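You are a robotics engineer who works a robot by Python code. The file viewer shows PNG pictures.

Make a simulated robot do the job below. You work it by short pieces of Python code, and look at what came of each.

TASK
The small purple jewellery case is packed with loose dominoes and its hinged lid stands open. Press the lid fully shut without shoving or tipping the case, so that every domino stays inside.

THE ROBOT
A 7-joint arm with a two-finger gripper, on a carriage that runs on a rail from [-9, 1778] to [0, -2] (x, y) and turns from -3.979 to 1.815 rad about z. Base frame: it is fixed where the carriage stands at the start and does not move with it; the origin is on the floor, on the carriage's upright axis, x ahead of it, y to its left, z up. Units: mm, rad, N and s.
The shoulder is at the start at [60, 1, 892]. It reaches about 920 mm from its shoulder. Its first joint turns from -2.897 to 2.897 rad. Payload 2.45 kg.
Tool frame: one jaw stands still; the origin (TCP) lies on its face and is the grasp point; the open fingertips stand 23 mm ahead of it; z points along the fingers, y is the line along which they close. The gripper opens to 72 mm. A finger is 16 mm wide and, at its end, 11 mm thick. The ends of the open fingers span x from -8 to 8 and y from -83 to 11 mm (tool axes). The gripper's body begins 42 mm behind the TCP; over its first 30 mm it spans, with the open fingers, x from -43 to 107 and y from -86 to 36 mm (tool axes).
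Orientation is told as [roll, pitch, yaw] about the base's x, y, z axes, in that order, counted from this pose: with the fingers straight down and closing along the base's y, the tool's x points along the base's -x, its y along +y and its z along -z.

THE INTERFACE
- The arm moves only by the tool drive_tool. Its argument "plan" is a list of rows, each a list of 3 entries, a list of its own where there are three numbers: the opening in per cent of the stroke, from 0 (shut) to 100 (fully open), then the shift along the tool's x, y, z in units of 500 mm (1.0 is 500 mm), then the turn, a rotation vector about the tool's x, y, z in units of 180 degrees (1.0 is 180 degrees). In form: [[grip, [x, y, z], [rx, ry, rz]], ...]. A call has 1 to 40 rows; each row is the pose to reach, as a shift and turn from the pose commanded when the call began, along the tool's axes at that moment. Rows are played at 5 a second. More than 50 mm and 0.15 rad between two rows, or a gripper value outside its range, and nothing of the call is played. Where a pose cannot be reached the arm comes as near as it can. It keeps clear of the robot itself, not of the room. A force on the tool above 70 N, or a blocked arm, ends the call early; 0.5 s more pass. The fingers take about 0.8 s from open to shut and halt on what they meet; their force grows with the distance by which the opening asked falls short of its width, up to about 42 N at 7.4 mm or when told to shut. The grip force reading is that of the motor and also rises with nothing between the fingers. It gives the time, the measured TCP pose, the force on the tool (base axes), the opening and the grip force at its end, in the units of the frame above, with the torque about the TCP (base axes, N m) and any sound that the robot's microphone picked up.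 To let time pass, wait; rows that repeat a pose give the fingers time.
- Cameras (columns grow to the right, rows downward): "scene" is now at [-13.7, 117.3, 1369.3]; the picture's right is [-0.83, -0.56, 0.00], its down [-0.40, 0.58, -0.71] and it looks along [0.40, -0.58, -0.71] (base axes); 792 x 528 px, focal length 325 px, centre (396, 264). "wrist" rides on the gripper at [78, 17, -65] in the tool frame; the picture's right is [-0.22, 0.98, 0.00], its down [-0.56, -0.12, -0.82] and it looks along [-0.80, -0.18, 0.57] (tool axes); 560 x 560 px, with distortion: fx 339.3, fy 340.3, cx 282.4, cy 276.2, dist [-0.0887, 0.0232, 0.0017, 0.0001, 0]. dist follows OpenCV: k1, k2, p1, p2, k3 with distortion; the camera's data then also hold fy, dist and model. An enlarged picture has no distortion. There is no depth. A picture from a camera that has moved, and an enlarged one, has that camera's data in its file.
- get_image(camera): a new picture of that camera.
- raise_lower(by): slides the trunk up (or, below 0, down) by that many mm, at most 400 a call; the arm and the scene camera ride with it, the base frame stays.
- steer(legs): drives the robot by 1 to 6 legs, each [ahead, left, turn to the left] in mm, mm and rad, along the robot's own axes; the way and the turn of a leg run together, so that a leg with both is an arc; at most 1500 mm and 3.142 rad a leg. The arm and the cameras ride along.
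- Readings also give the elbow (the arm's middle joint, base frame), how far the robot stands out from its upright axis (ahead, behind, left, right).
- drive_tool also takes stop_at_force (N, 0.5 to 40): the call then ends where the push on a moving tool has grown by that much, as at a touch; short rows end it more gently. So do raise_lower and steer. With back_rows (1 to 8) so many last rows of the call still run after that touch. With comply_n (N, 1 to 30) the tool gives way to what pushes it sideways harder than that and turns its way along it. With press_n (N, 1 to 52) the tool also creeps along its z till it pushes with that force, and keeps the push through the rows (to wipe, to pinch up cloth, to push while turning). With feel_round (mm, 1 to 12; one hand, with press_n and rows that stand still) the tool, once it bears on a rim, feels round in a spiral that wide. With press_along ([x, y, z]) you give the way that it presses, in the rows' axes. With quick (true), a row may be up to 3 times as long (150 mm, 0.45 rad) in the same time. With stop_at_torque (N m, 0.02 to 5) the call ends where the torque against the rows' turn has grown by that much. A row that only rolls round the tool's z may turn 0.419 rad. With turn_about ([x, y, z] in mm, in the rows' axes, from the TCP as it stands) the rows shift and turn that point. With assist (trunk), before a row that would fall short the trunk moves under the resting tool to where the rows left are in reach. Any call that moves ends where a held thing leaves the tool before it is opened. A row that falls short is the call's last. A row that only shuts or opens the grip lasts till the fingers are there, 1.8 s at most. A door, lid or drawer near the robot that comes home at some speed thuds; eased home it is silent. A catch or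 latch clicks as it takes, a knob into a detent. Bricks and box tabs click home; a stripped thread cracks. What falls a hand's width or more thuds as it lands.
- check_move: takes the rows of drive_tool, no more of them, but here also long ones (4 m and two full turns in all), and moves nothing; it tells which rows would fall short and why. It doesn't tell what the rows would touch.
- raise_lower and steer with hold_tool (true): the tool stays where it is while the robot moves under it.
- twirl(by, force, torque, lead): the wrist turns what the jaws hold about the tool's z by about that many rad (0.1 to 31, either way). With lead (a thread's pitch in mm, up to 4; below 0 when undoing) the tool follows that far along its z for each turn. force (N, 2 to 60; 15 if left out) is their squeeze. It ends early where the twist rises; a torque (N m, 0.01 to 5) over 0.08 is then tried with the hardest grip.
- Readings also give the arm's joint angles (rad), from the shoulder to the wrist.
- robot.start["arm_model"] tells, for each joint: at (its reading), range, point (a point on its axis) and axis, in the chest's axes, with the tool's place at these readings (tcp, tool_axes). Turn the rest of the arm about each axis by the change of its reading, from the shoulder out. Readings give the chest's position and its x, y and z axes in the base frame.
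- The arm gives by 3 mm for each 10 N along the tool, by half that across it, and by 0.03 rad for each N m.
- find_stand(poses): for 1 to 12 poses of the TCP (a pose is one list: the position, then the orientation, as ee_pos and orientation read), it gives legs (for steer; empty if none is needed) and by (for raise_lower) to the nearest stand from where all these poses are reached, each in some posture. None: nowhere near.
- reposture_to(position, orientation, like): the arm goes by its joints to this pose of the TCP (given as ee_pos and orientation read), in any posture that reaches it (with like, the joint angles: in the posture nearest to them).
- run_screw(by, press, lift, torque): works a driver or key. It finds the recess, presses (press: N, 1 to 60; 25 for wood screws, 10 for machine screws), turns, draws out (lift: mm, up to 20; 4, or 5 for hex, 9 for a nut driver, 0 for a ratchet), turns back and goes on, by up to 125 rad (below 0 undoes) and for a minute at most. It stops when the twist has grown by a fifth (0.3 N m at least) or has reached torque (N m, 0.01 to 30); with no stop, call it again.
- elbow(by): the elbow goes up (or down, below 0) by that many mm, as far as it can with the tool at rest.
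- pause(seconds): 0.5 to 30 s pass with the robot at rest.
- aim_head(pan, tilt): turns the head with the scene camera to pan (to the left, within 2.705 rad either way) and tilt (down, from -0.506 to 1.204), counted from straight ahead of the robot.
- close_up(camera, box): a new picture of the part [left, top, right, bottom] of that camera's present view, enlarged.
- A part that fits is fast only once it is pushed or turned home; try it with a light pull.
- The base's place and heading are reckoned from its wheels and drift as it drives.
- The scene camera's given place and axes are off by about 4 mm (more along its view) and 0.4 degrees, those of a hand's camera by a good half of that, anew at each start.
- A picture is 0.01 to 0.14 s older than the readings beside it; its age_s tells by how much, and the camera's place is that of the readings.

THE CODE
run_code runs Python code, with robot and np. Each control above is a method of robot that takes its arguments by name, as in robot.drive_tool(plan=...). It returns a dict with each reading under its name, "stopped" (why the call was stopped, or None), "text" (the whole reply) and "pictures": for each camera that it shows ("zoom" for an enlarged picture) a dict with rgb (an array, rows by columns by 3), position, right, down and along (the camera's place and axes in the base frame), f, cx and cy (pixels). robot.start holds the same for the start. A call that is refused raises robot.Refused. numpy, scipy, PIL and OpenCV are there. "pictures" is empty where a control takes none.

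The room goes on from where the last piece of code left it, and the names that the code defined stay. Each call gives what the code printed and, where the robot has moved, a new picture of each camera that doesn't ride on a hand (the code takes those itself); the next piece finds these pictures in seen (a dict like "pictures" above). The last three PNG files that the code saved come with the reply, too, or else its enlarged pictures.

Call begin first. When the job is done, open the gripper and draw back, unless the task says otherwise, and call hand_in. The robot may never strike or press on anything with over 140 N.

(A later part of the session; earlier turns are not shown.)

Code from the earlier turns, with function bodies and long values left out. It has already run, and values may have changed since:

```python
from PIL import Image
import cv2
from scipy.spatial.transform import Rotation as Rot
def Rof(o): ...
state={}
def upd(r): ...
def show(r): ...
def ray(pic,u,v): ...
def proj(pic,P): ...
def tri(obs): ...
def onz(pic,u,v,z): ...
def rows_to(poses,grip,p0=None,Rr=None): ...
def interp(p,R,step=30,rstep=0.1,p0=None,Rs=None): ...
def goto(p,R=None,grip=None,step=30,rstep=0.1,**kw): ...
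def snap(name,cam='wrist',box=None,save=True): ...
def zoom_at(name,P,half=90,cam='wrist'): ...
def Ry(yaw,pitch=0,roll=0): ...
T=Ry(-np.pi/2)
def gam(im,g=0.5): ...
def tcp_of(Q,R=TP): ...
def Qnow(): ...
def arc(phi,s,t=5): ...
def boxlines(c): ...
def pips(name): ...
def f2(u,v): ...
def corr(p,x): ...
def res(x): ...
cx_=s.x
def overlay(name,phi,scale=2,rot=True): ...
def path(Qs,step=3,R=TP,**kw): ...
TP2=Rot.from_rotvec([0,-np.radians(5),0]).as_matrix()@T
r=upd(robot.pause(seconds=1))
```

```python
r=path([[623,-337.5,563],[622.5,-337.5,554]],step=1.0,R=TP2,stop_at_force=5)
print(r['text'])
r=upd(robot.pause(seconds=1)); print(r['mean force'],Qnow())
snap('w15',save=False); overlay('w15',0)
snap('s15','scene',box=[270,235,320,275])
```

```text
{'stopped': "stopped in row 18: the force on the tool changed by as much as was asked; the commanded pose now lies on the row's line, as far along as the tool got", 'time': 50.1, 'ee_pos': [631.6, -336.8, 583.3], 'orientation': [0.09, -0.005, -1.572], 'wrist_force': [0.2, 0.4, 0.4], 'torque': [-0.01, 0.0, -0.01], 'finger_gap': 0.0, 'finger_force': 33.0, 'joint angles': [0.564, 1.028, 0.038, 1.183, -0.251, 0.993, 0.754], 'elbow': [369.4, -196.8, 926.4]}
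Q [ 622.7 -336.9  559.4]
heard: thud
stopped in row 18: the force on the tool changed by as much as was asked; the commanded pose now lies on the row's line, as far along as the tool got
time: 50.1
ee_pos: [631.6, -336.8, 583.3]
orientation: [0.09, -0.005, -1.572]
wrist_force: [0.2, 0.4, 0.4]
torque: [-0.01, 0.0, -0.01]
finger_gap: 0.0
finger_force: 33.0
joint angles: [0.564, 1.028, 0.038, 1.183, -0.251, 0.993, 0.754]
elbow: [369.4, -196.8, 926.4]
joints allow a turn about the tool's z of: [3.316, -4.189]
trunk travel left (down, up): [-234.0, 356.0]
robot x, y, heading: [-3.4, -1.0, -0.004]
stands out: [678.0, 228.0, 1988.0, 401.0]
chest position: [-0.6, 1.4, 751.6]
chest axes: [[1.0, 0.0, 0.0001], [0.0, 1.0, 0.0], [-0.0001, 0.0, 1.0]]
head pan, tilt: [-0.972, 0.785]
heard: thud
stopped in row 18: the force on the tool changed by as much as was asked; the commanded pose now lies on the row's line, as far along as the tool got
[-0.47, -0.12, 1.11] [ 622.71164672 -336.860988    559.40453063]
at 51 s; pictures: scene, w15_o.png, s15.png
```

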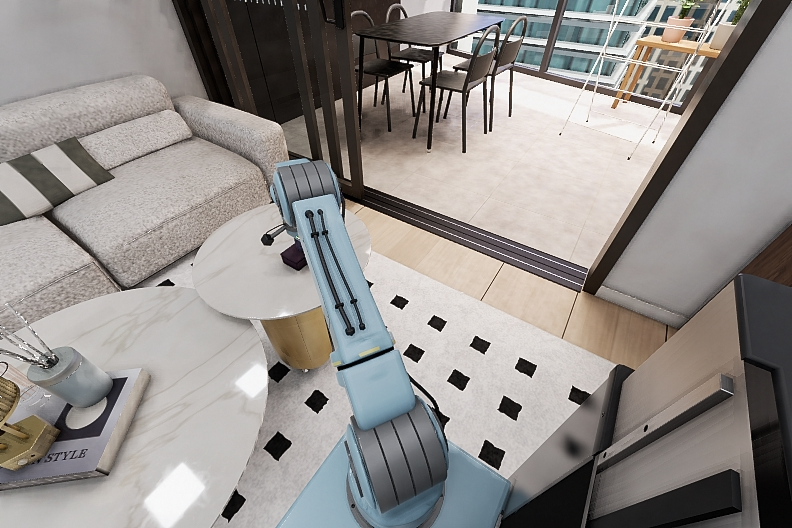

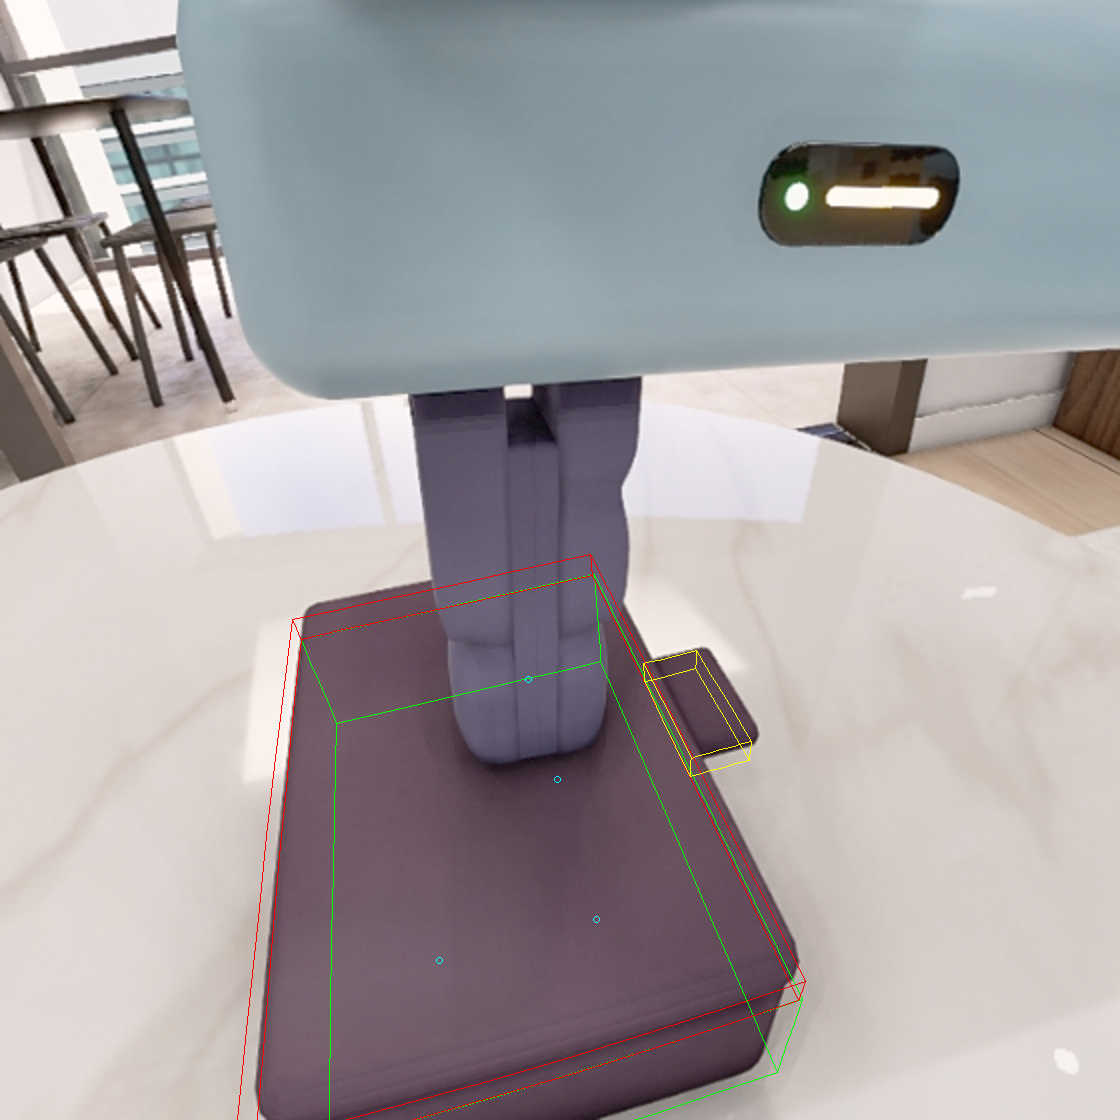

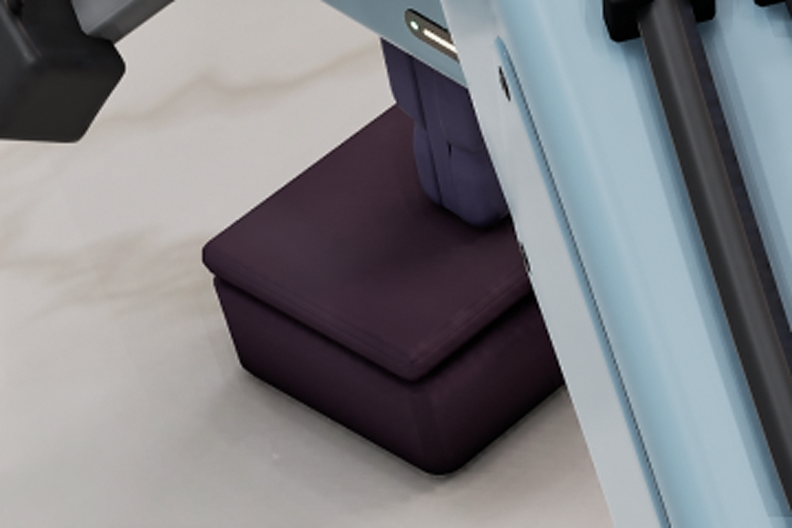

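```python
q0=Qnow().copy()
for i in range(4):
    rows=rows_to([(state['p']+[0,0,-0.5],state['R']),(state['p']+[0,0,-1.0],state['R'])]+[(state['p']+[0,0,-1.0],state['R'])]*3,0)
    r=upd(robot.drive_tool(plan=rows,stop_at_force=12))
    print(r['stopped'],Qnow().round(1),r.get('mean force'),r['wrist_force'],[l for l in r['text'].split('\n') if 'heard' in l])
    f=r.get('mean force',r['wrist_force'])
    if r['stopped'] or f[2]>9: break
snap('s16','scene',box=[270,235,320,275])
q=Qnow()
r=path([q+[0,0,8]],step=1.5,R=state['R'])
r=path([q+[0,0,45]],step=8,R=TP2)
snap('s17','scene',box=[270,235,320,275])
```

```text
None [ 622.7 -336.9  559.3] [0.71, 0.19, 2.4] [0.5, -0.1, 1.1] []
None [ 622.8 -336.9  559. ] [-1.51, -0.46, 4.5] [-1.5, -0.4, 5.1] []
None [ 622.8 -336.9  558.9] [-0.4, 0.17, 6.5] [-0.8, 1.4, 6.7] []
None [ 622.9 -336.9  558.9] [-2.5, -0.47, 8.46] [-2.0, -0.6, 8.4] []
{'stopped': None, 'time': 57.3, 'ee_pos': [631.2, -337.0, 586.8], 'orientation': [0.092, -0.004, -1.571], 'wrist_force': [-0.6, 0.8, 0.3], 'torque': [0.0, 0.03, 0.02], 'finger_gap': 0.0, 'finger_force': 32.6, 'joint angles': [0.564, 1.023, 0.037, 1.183, -0.251, 1.0, 0.75], 'elbow': [372.7, -194.4, 927.6]}
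Q [ 622.4 -337.1  562.9]
{'stopped': None, 'time': 58.9, 'ee_pos': [632.9, -337.0, 628.6], 'orientation': [0.088, 0.002, -1.571], 'wrist_force': [0.0, 0.2, 0.6], 'torque': [-0.01, 0.04, 0.01], 'finger_gap': 0.0, 'finger_force': 32.4, 'joint angles': [0.56, 0.972, 0.031, 1.159, -0.271, 1.1, 0.714], 'elbow': [360.8, -187.3, 948.2]}
Q [ 624.  -337.   604.7]
at 59 s; pictures: scene, s16.png, s17.png
```

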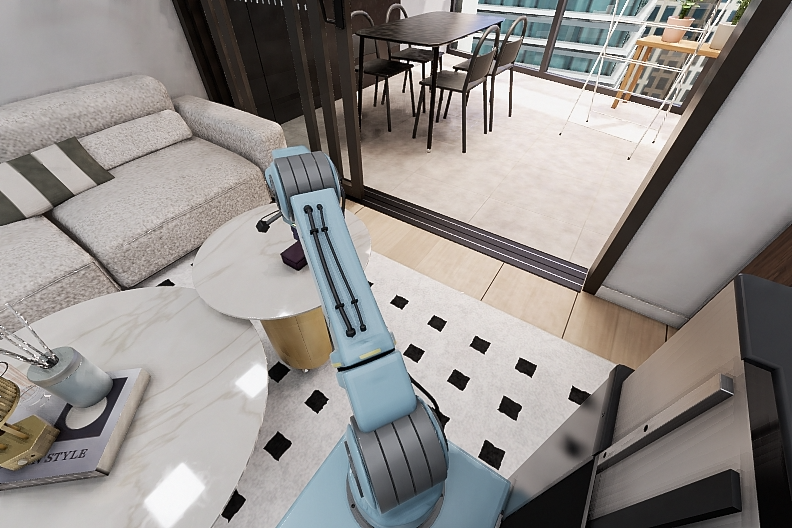

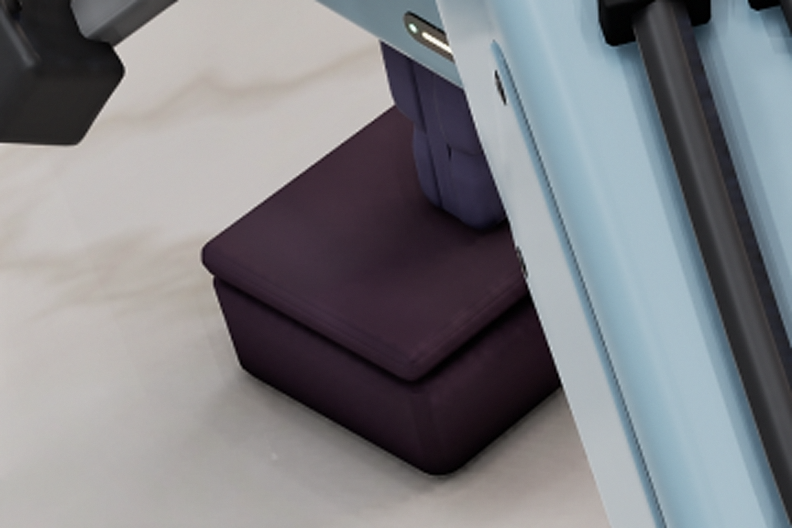

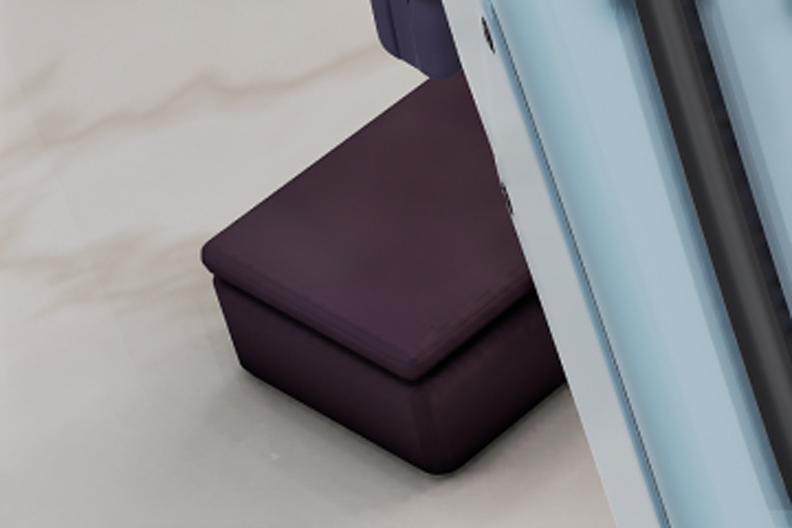

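```python
r=goto([650,-300,680],T,step=20)
r=goto([670,-170,650],T,grip=100,step=20)
r=goto([675,-165,622],T,step=10,stop_at_force=4)
r=upd(robot.pause(seconds=1))
snap('w18')
p=zoom_at('w18z',np.array([643,-320,548]),65)
Image.fromarray(gam(p['rgb'],0.45)[::-1,::-1]).resize((1000,1000),Image.BICUBIC).save('a.png')
overlay('w18z',0)
```

```text
{'stopped': None, 'time': 60.1, 'ee_pos': [649.1, -299.8, 679.3], 'orientation': [-0.002, 0.0, -1.57], 'wrist_force': [0.0, 0.5, 0.2], 'torque': [0.01, 0.01, 0.0], 'finger_gap': 0.0, 'finger_force': 32.7, 'joint angles': [0.461, 0.942, -0.021, 1.047, -0.368, 1.36, 0.705], 'elbow': [375.2, -155.1, 957.2]}
{'stopped': None, 'time': 61.9, 'ee_pos': [670.3, -169.9, 649.7], 'orientation': [-0.002, -0.001, -1.572], 'wrist_force': [-0.2, 0.2, -0.2], 'torque': [0.01, 0.02, -0.01], 'finger_gap': 71.8, 'finger_force': 0.3, 'joint angles': [0.255, 0.897, -0.031, 1.246, -0.293, 1.173, 0.96], 'elbow': [390.1, -87.0, 973.4]}
{'stopped': None, 'time': 63.5, 'ee_pos': [676.2, -164.2, 623.1], 'orientation': [-0.002, -0.001, -1.57], 'wrist_force': [0.7, 1.0, 0.2], 'torque': [0.01, -0.02, 0.01], 'finger_gap': 71.8, 'finger_force': 0.0, 'joint angles': [0.26, 0.942, -0.005, 1.243, -0.302, 1.122, 1.0], 'elbow': [400.5, -92.5, 959.4]}
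at 64 s; pictures: scene, w18z.png, a.png, w18z_o.png
```

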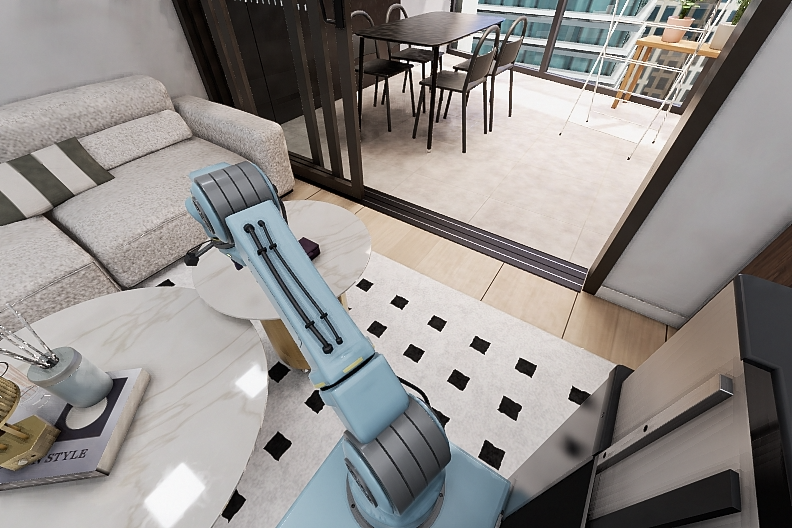

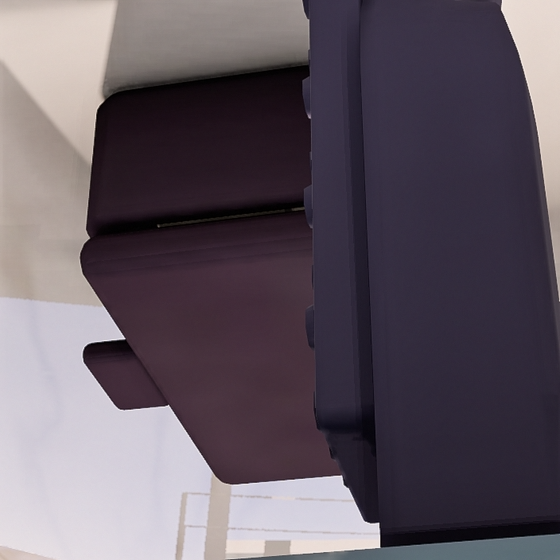

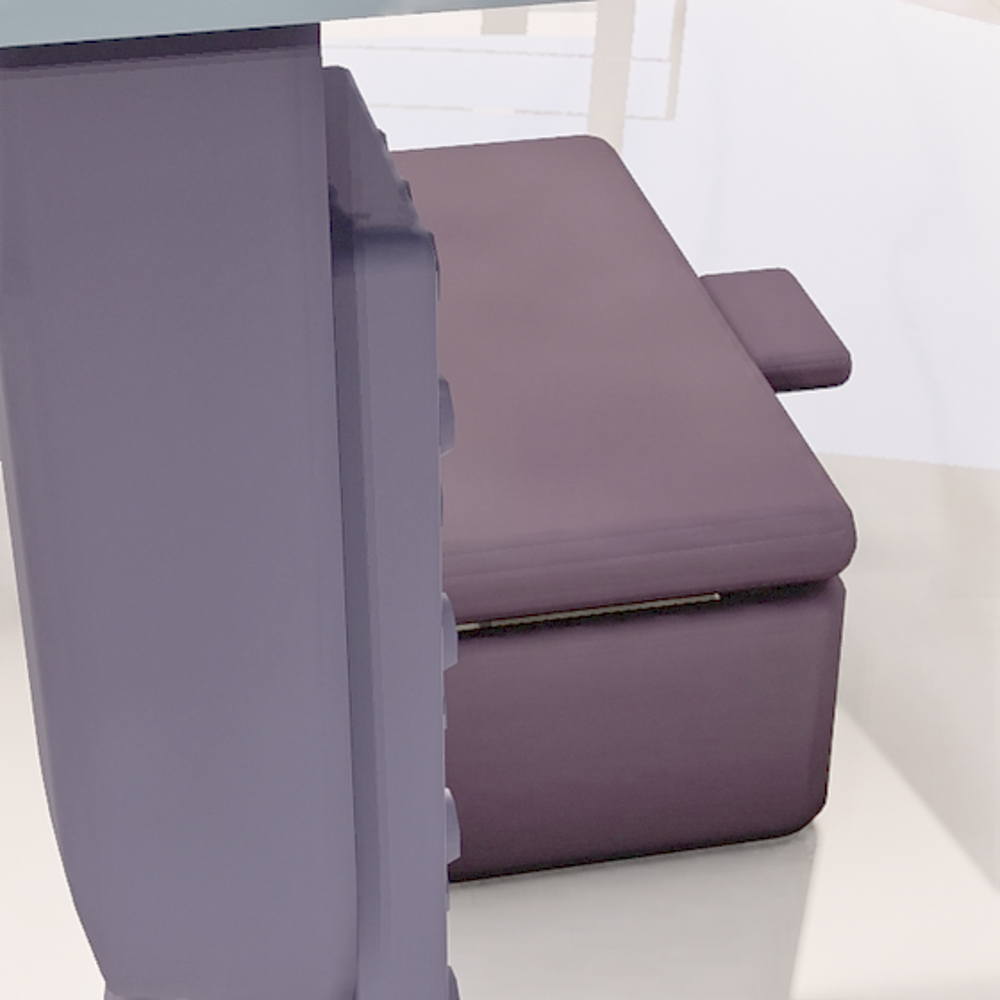

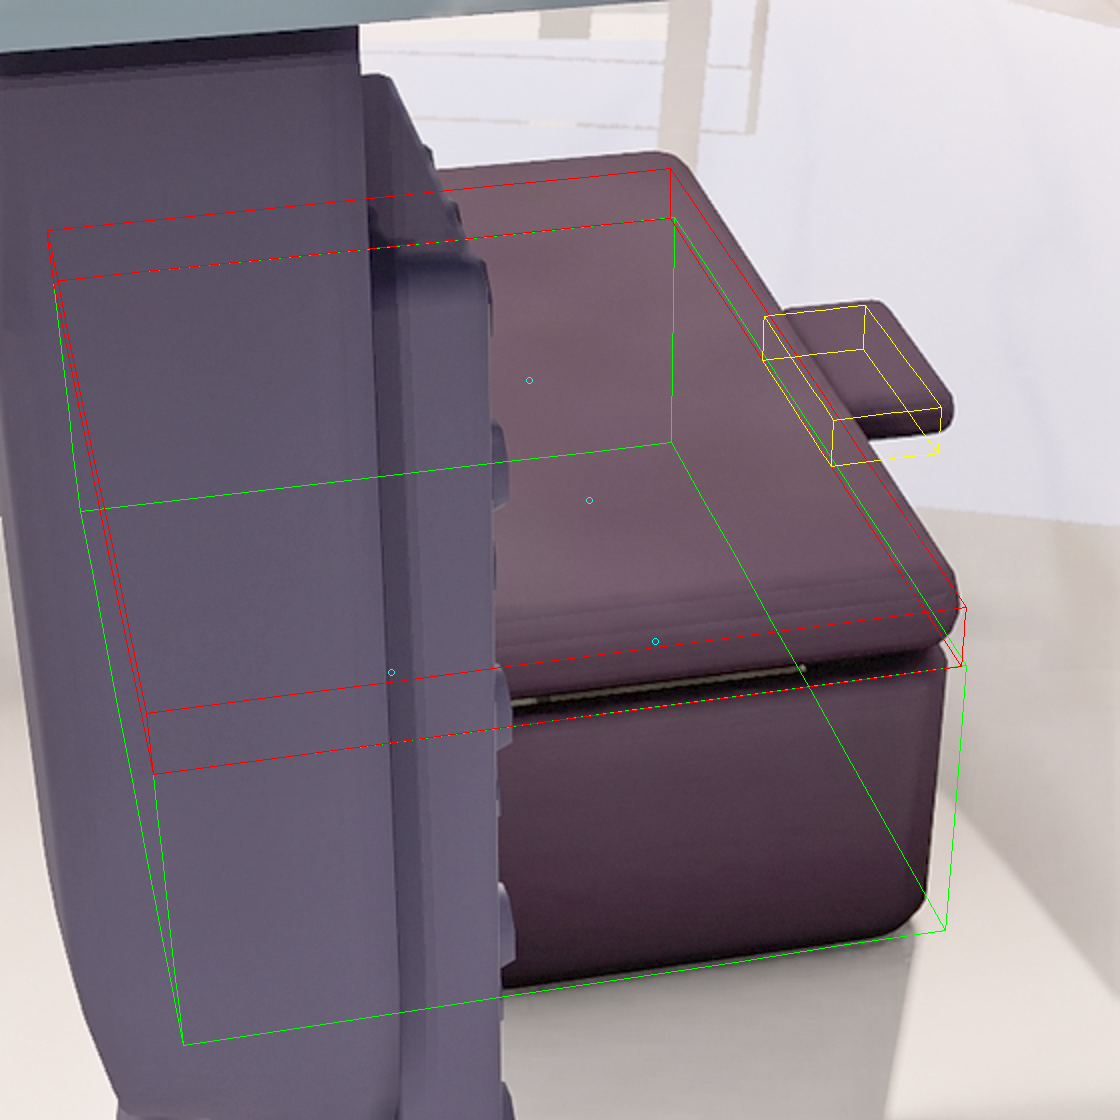

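```python
r=goto([725,-165,622],T,step=12,stop_at_force=4)
r=upd(robot.pause(seconds=1))
p=zoom_at('w19z',np.array([645,-305,548]),70)
Image.fromarray(gam(p['rgb'],0.45)[::-1,::-1]).resize((1120,1120),Image.BICUBIC).save('a.png')
overlay('w19z',0)
# rectify the +y side face
pc=corr(p,cx_)
xs=np.arange(690,595,-0.1); zs=np.arange(572,520,-0.1)
X,Z=np.meshgrid(xs,zs); uv=proj(pc,np.stack([X.ravel(),np.full(X.size,-289.5),Z.ravel()],1)).astype(np.float32)
im=cv2.remap(gam(p['rgb'],0.4),uv[:,0].reshape(X.shape),uv[:,1].reshape(X.shape),cv2.INTER_CUBIC)
Image.fromarray(im).save('rect.png')
```

```text
{'stopped': None, 'time': 66.8, 'ee_pos': [723.4, -166.4, 622.5], 'orientation': [0.006, 0.004, -1.568], 'wrist_force': [-0.8, -0.3, 0.5], 'torque': [0.0, 0.0, 0.01], 'finger_gap': 71.8, 'finger_force': 0.1, 'joint angles': [0.239, 1.075, -0.017, 0.946, -0.346, 1.316, 0.942], 'elbow': [422.9, -92.1, 914.2]}
at 68 s; pictures: scene, a.png, w19z_o.png, rect.png
```

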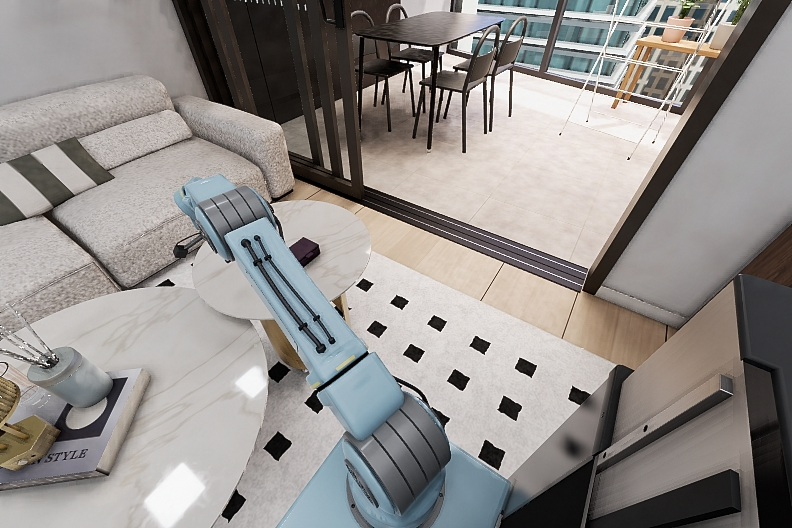

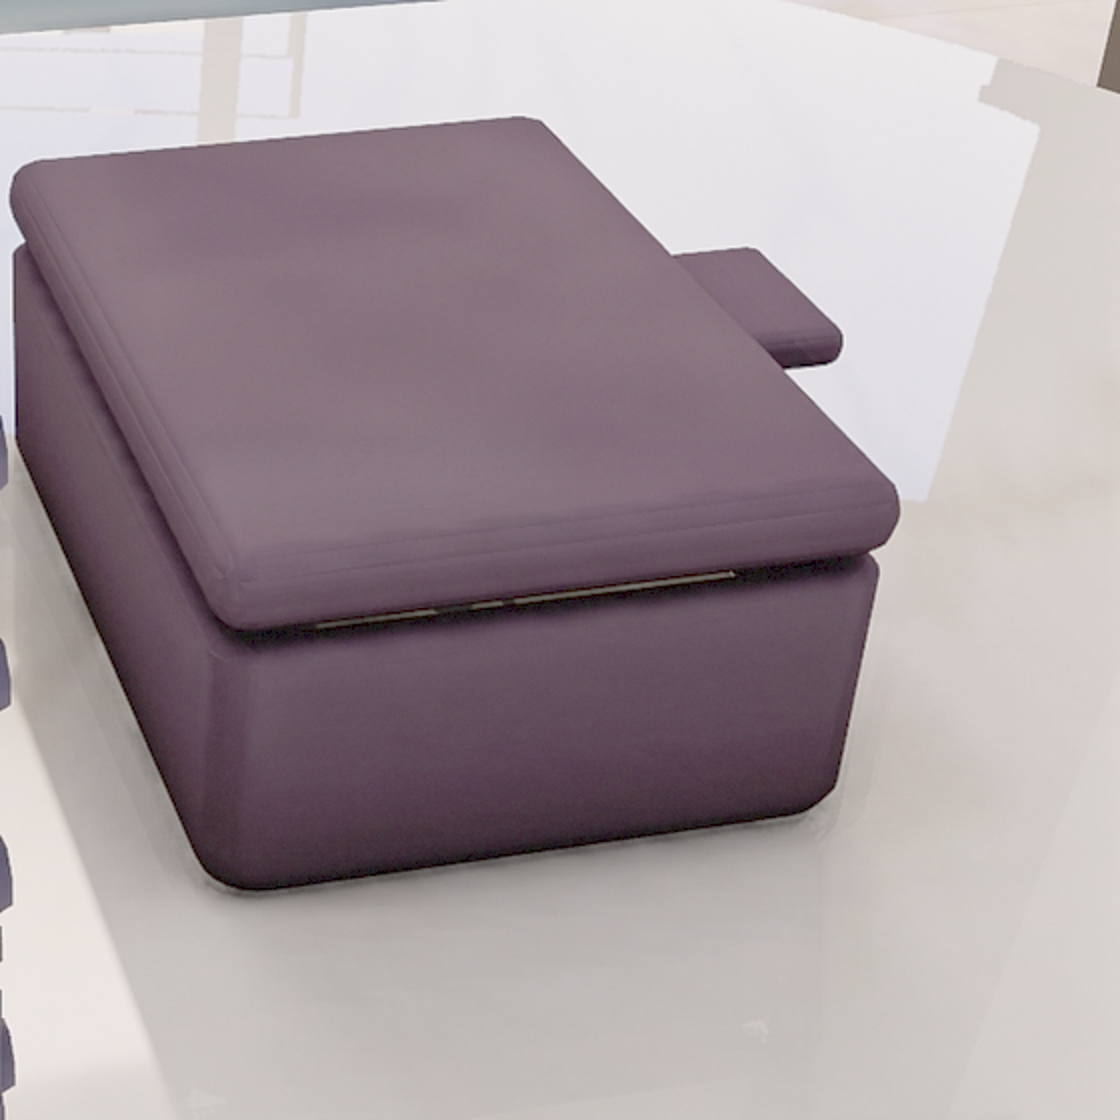

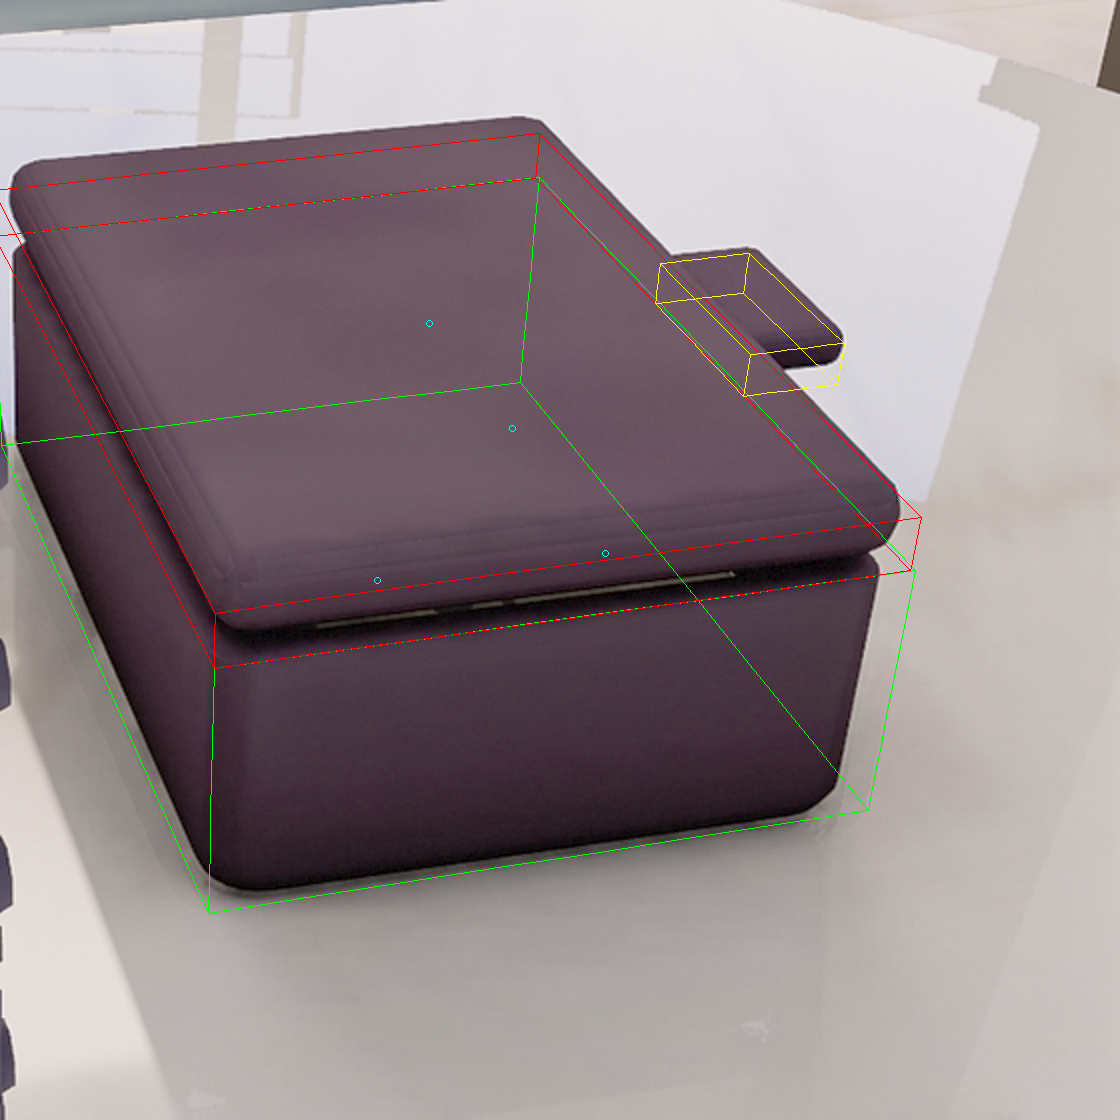

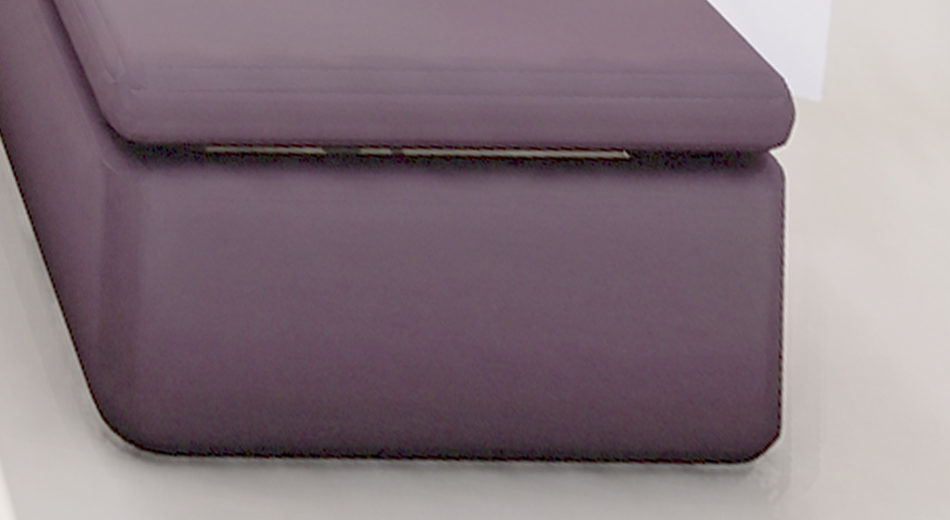

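```python
r=goto([680,-170,740],T,step=25)
r=goto([520,-400,830],Ry(-0.5),step=25,rstep=0.1)
r=upd(robot.pause(seconds=2))
snap('s20','scene',box=[240,205,360,285])
snap('w20')
```

```text
{'stopped': None, 'time': 69.5, 'ee_pos': [681.5, -169.1, 739.2], 'orientation': [-0.002, -0.001, -1.568], 'wrist_force': [0.0, 0.0, -0.1], 'torque': [-0.02, 0.01, -0.04], 'finger_gap': 71.8, 'finger_force': 0.1, 'joint angles': [0.246, 0.834, -0.045, 1.084, -0.384, 1.45, 0.864], 'elbow': [374.5, -81.9, 997.7]}
{'stopped': None, 'time': 72.4, 'ee_pos': [519.0, -400.6, 830.8], 'orientation': [0.002, -0.006, -0.501], 'wrist_force': [-1.0, -0.6, 0.2], 'torque': [0.01, -0.04, -0.03], 'finger_gap': 71.8, 'finger_force': 0.0, 'joint angles': [0.806, 0.681, 0.175, 1.11, -0.593, 1.62, -0.63], 'elbow': [262.5, -201.6, 1042.6]}
at 74 s; pictures: scene, s20.png, w20.png
```

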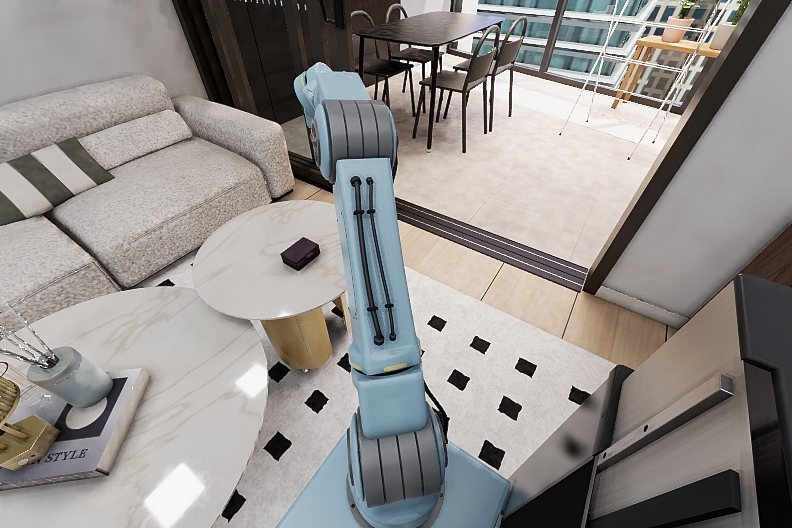

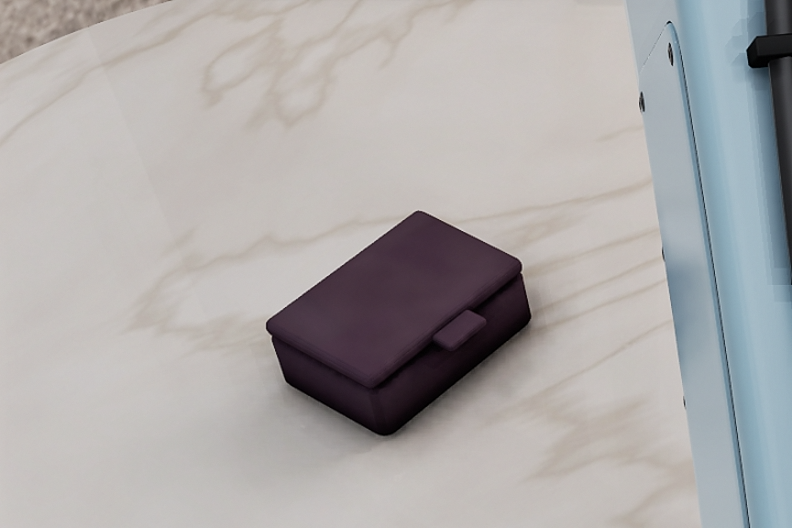

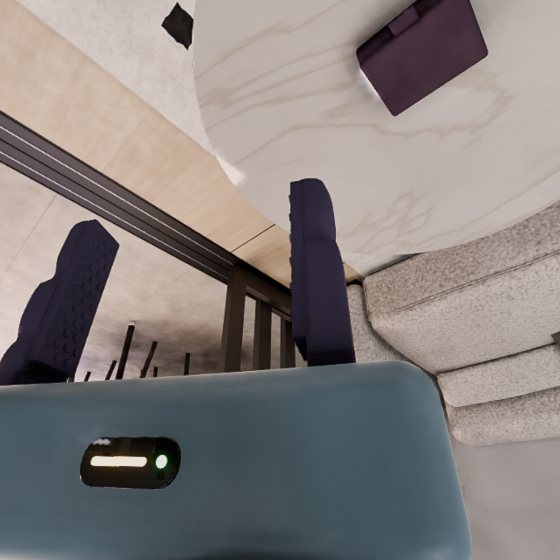

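Request:
hand_in()

```text
Handed in.
```

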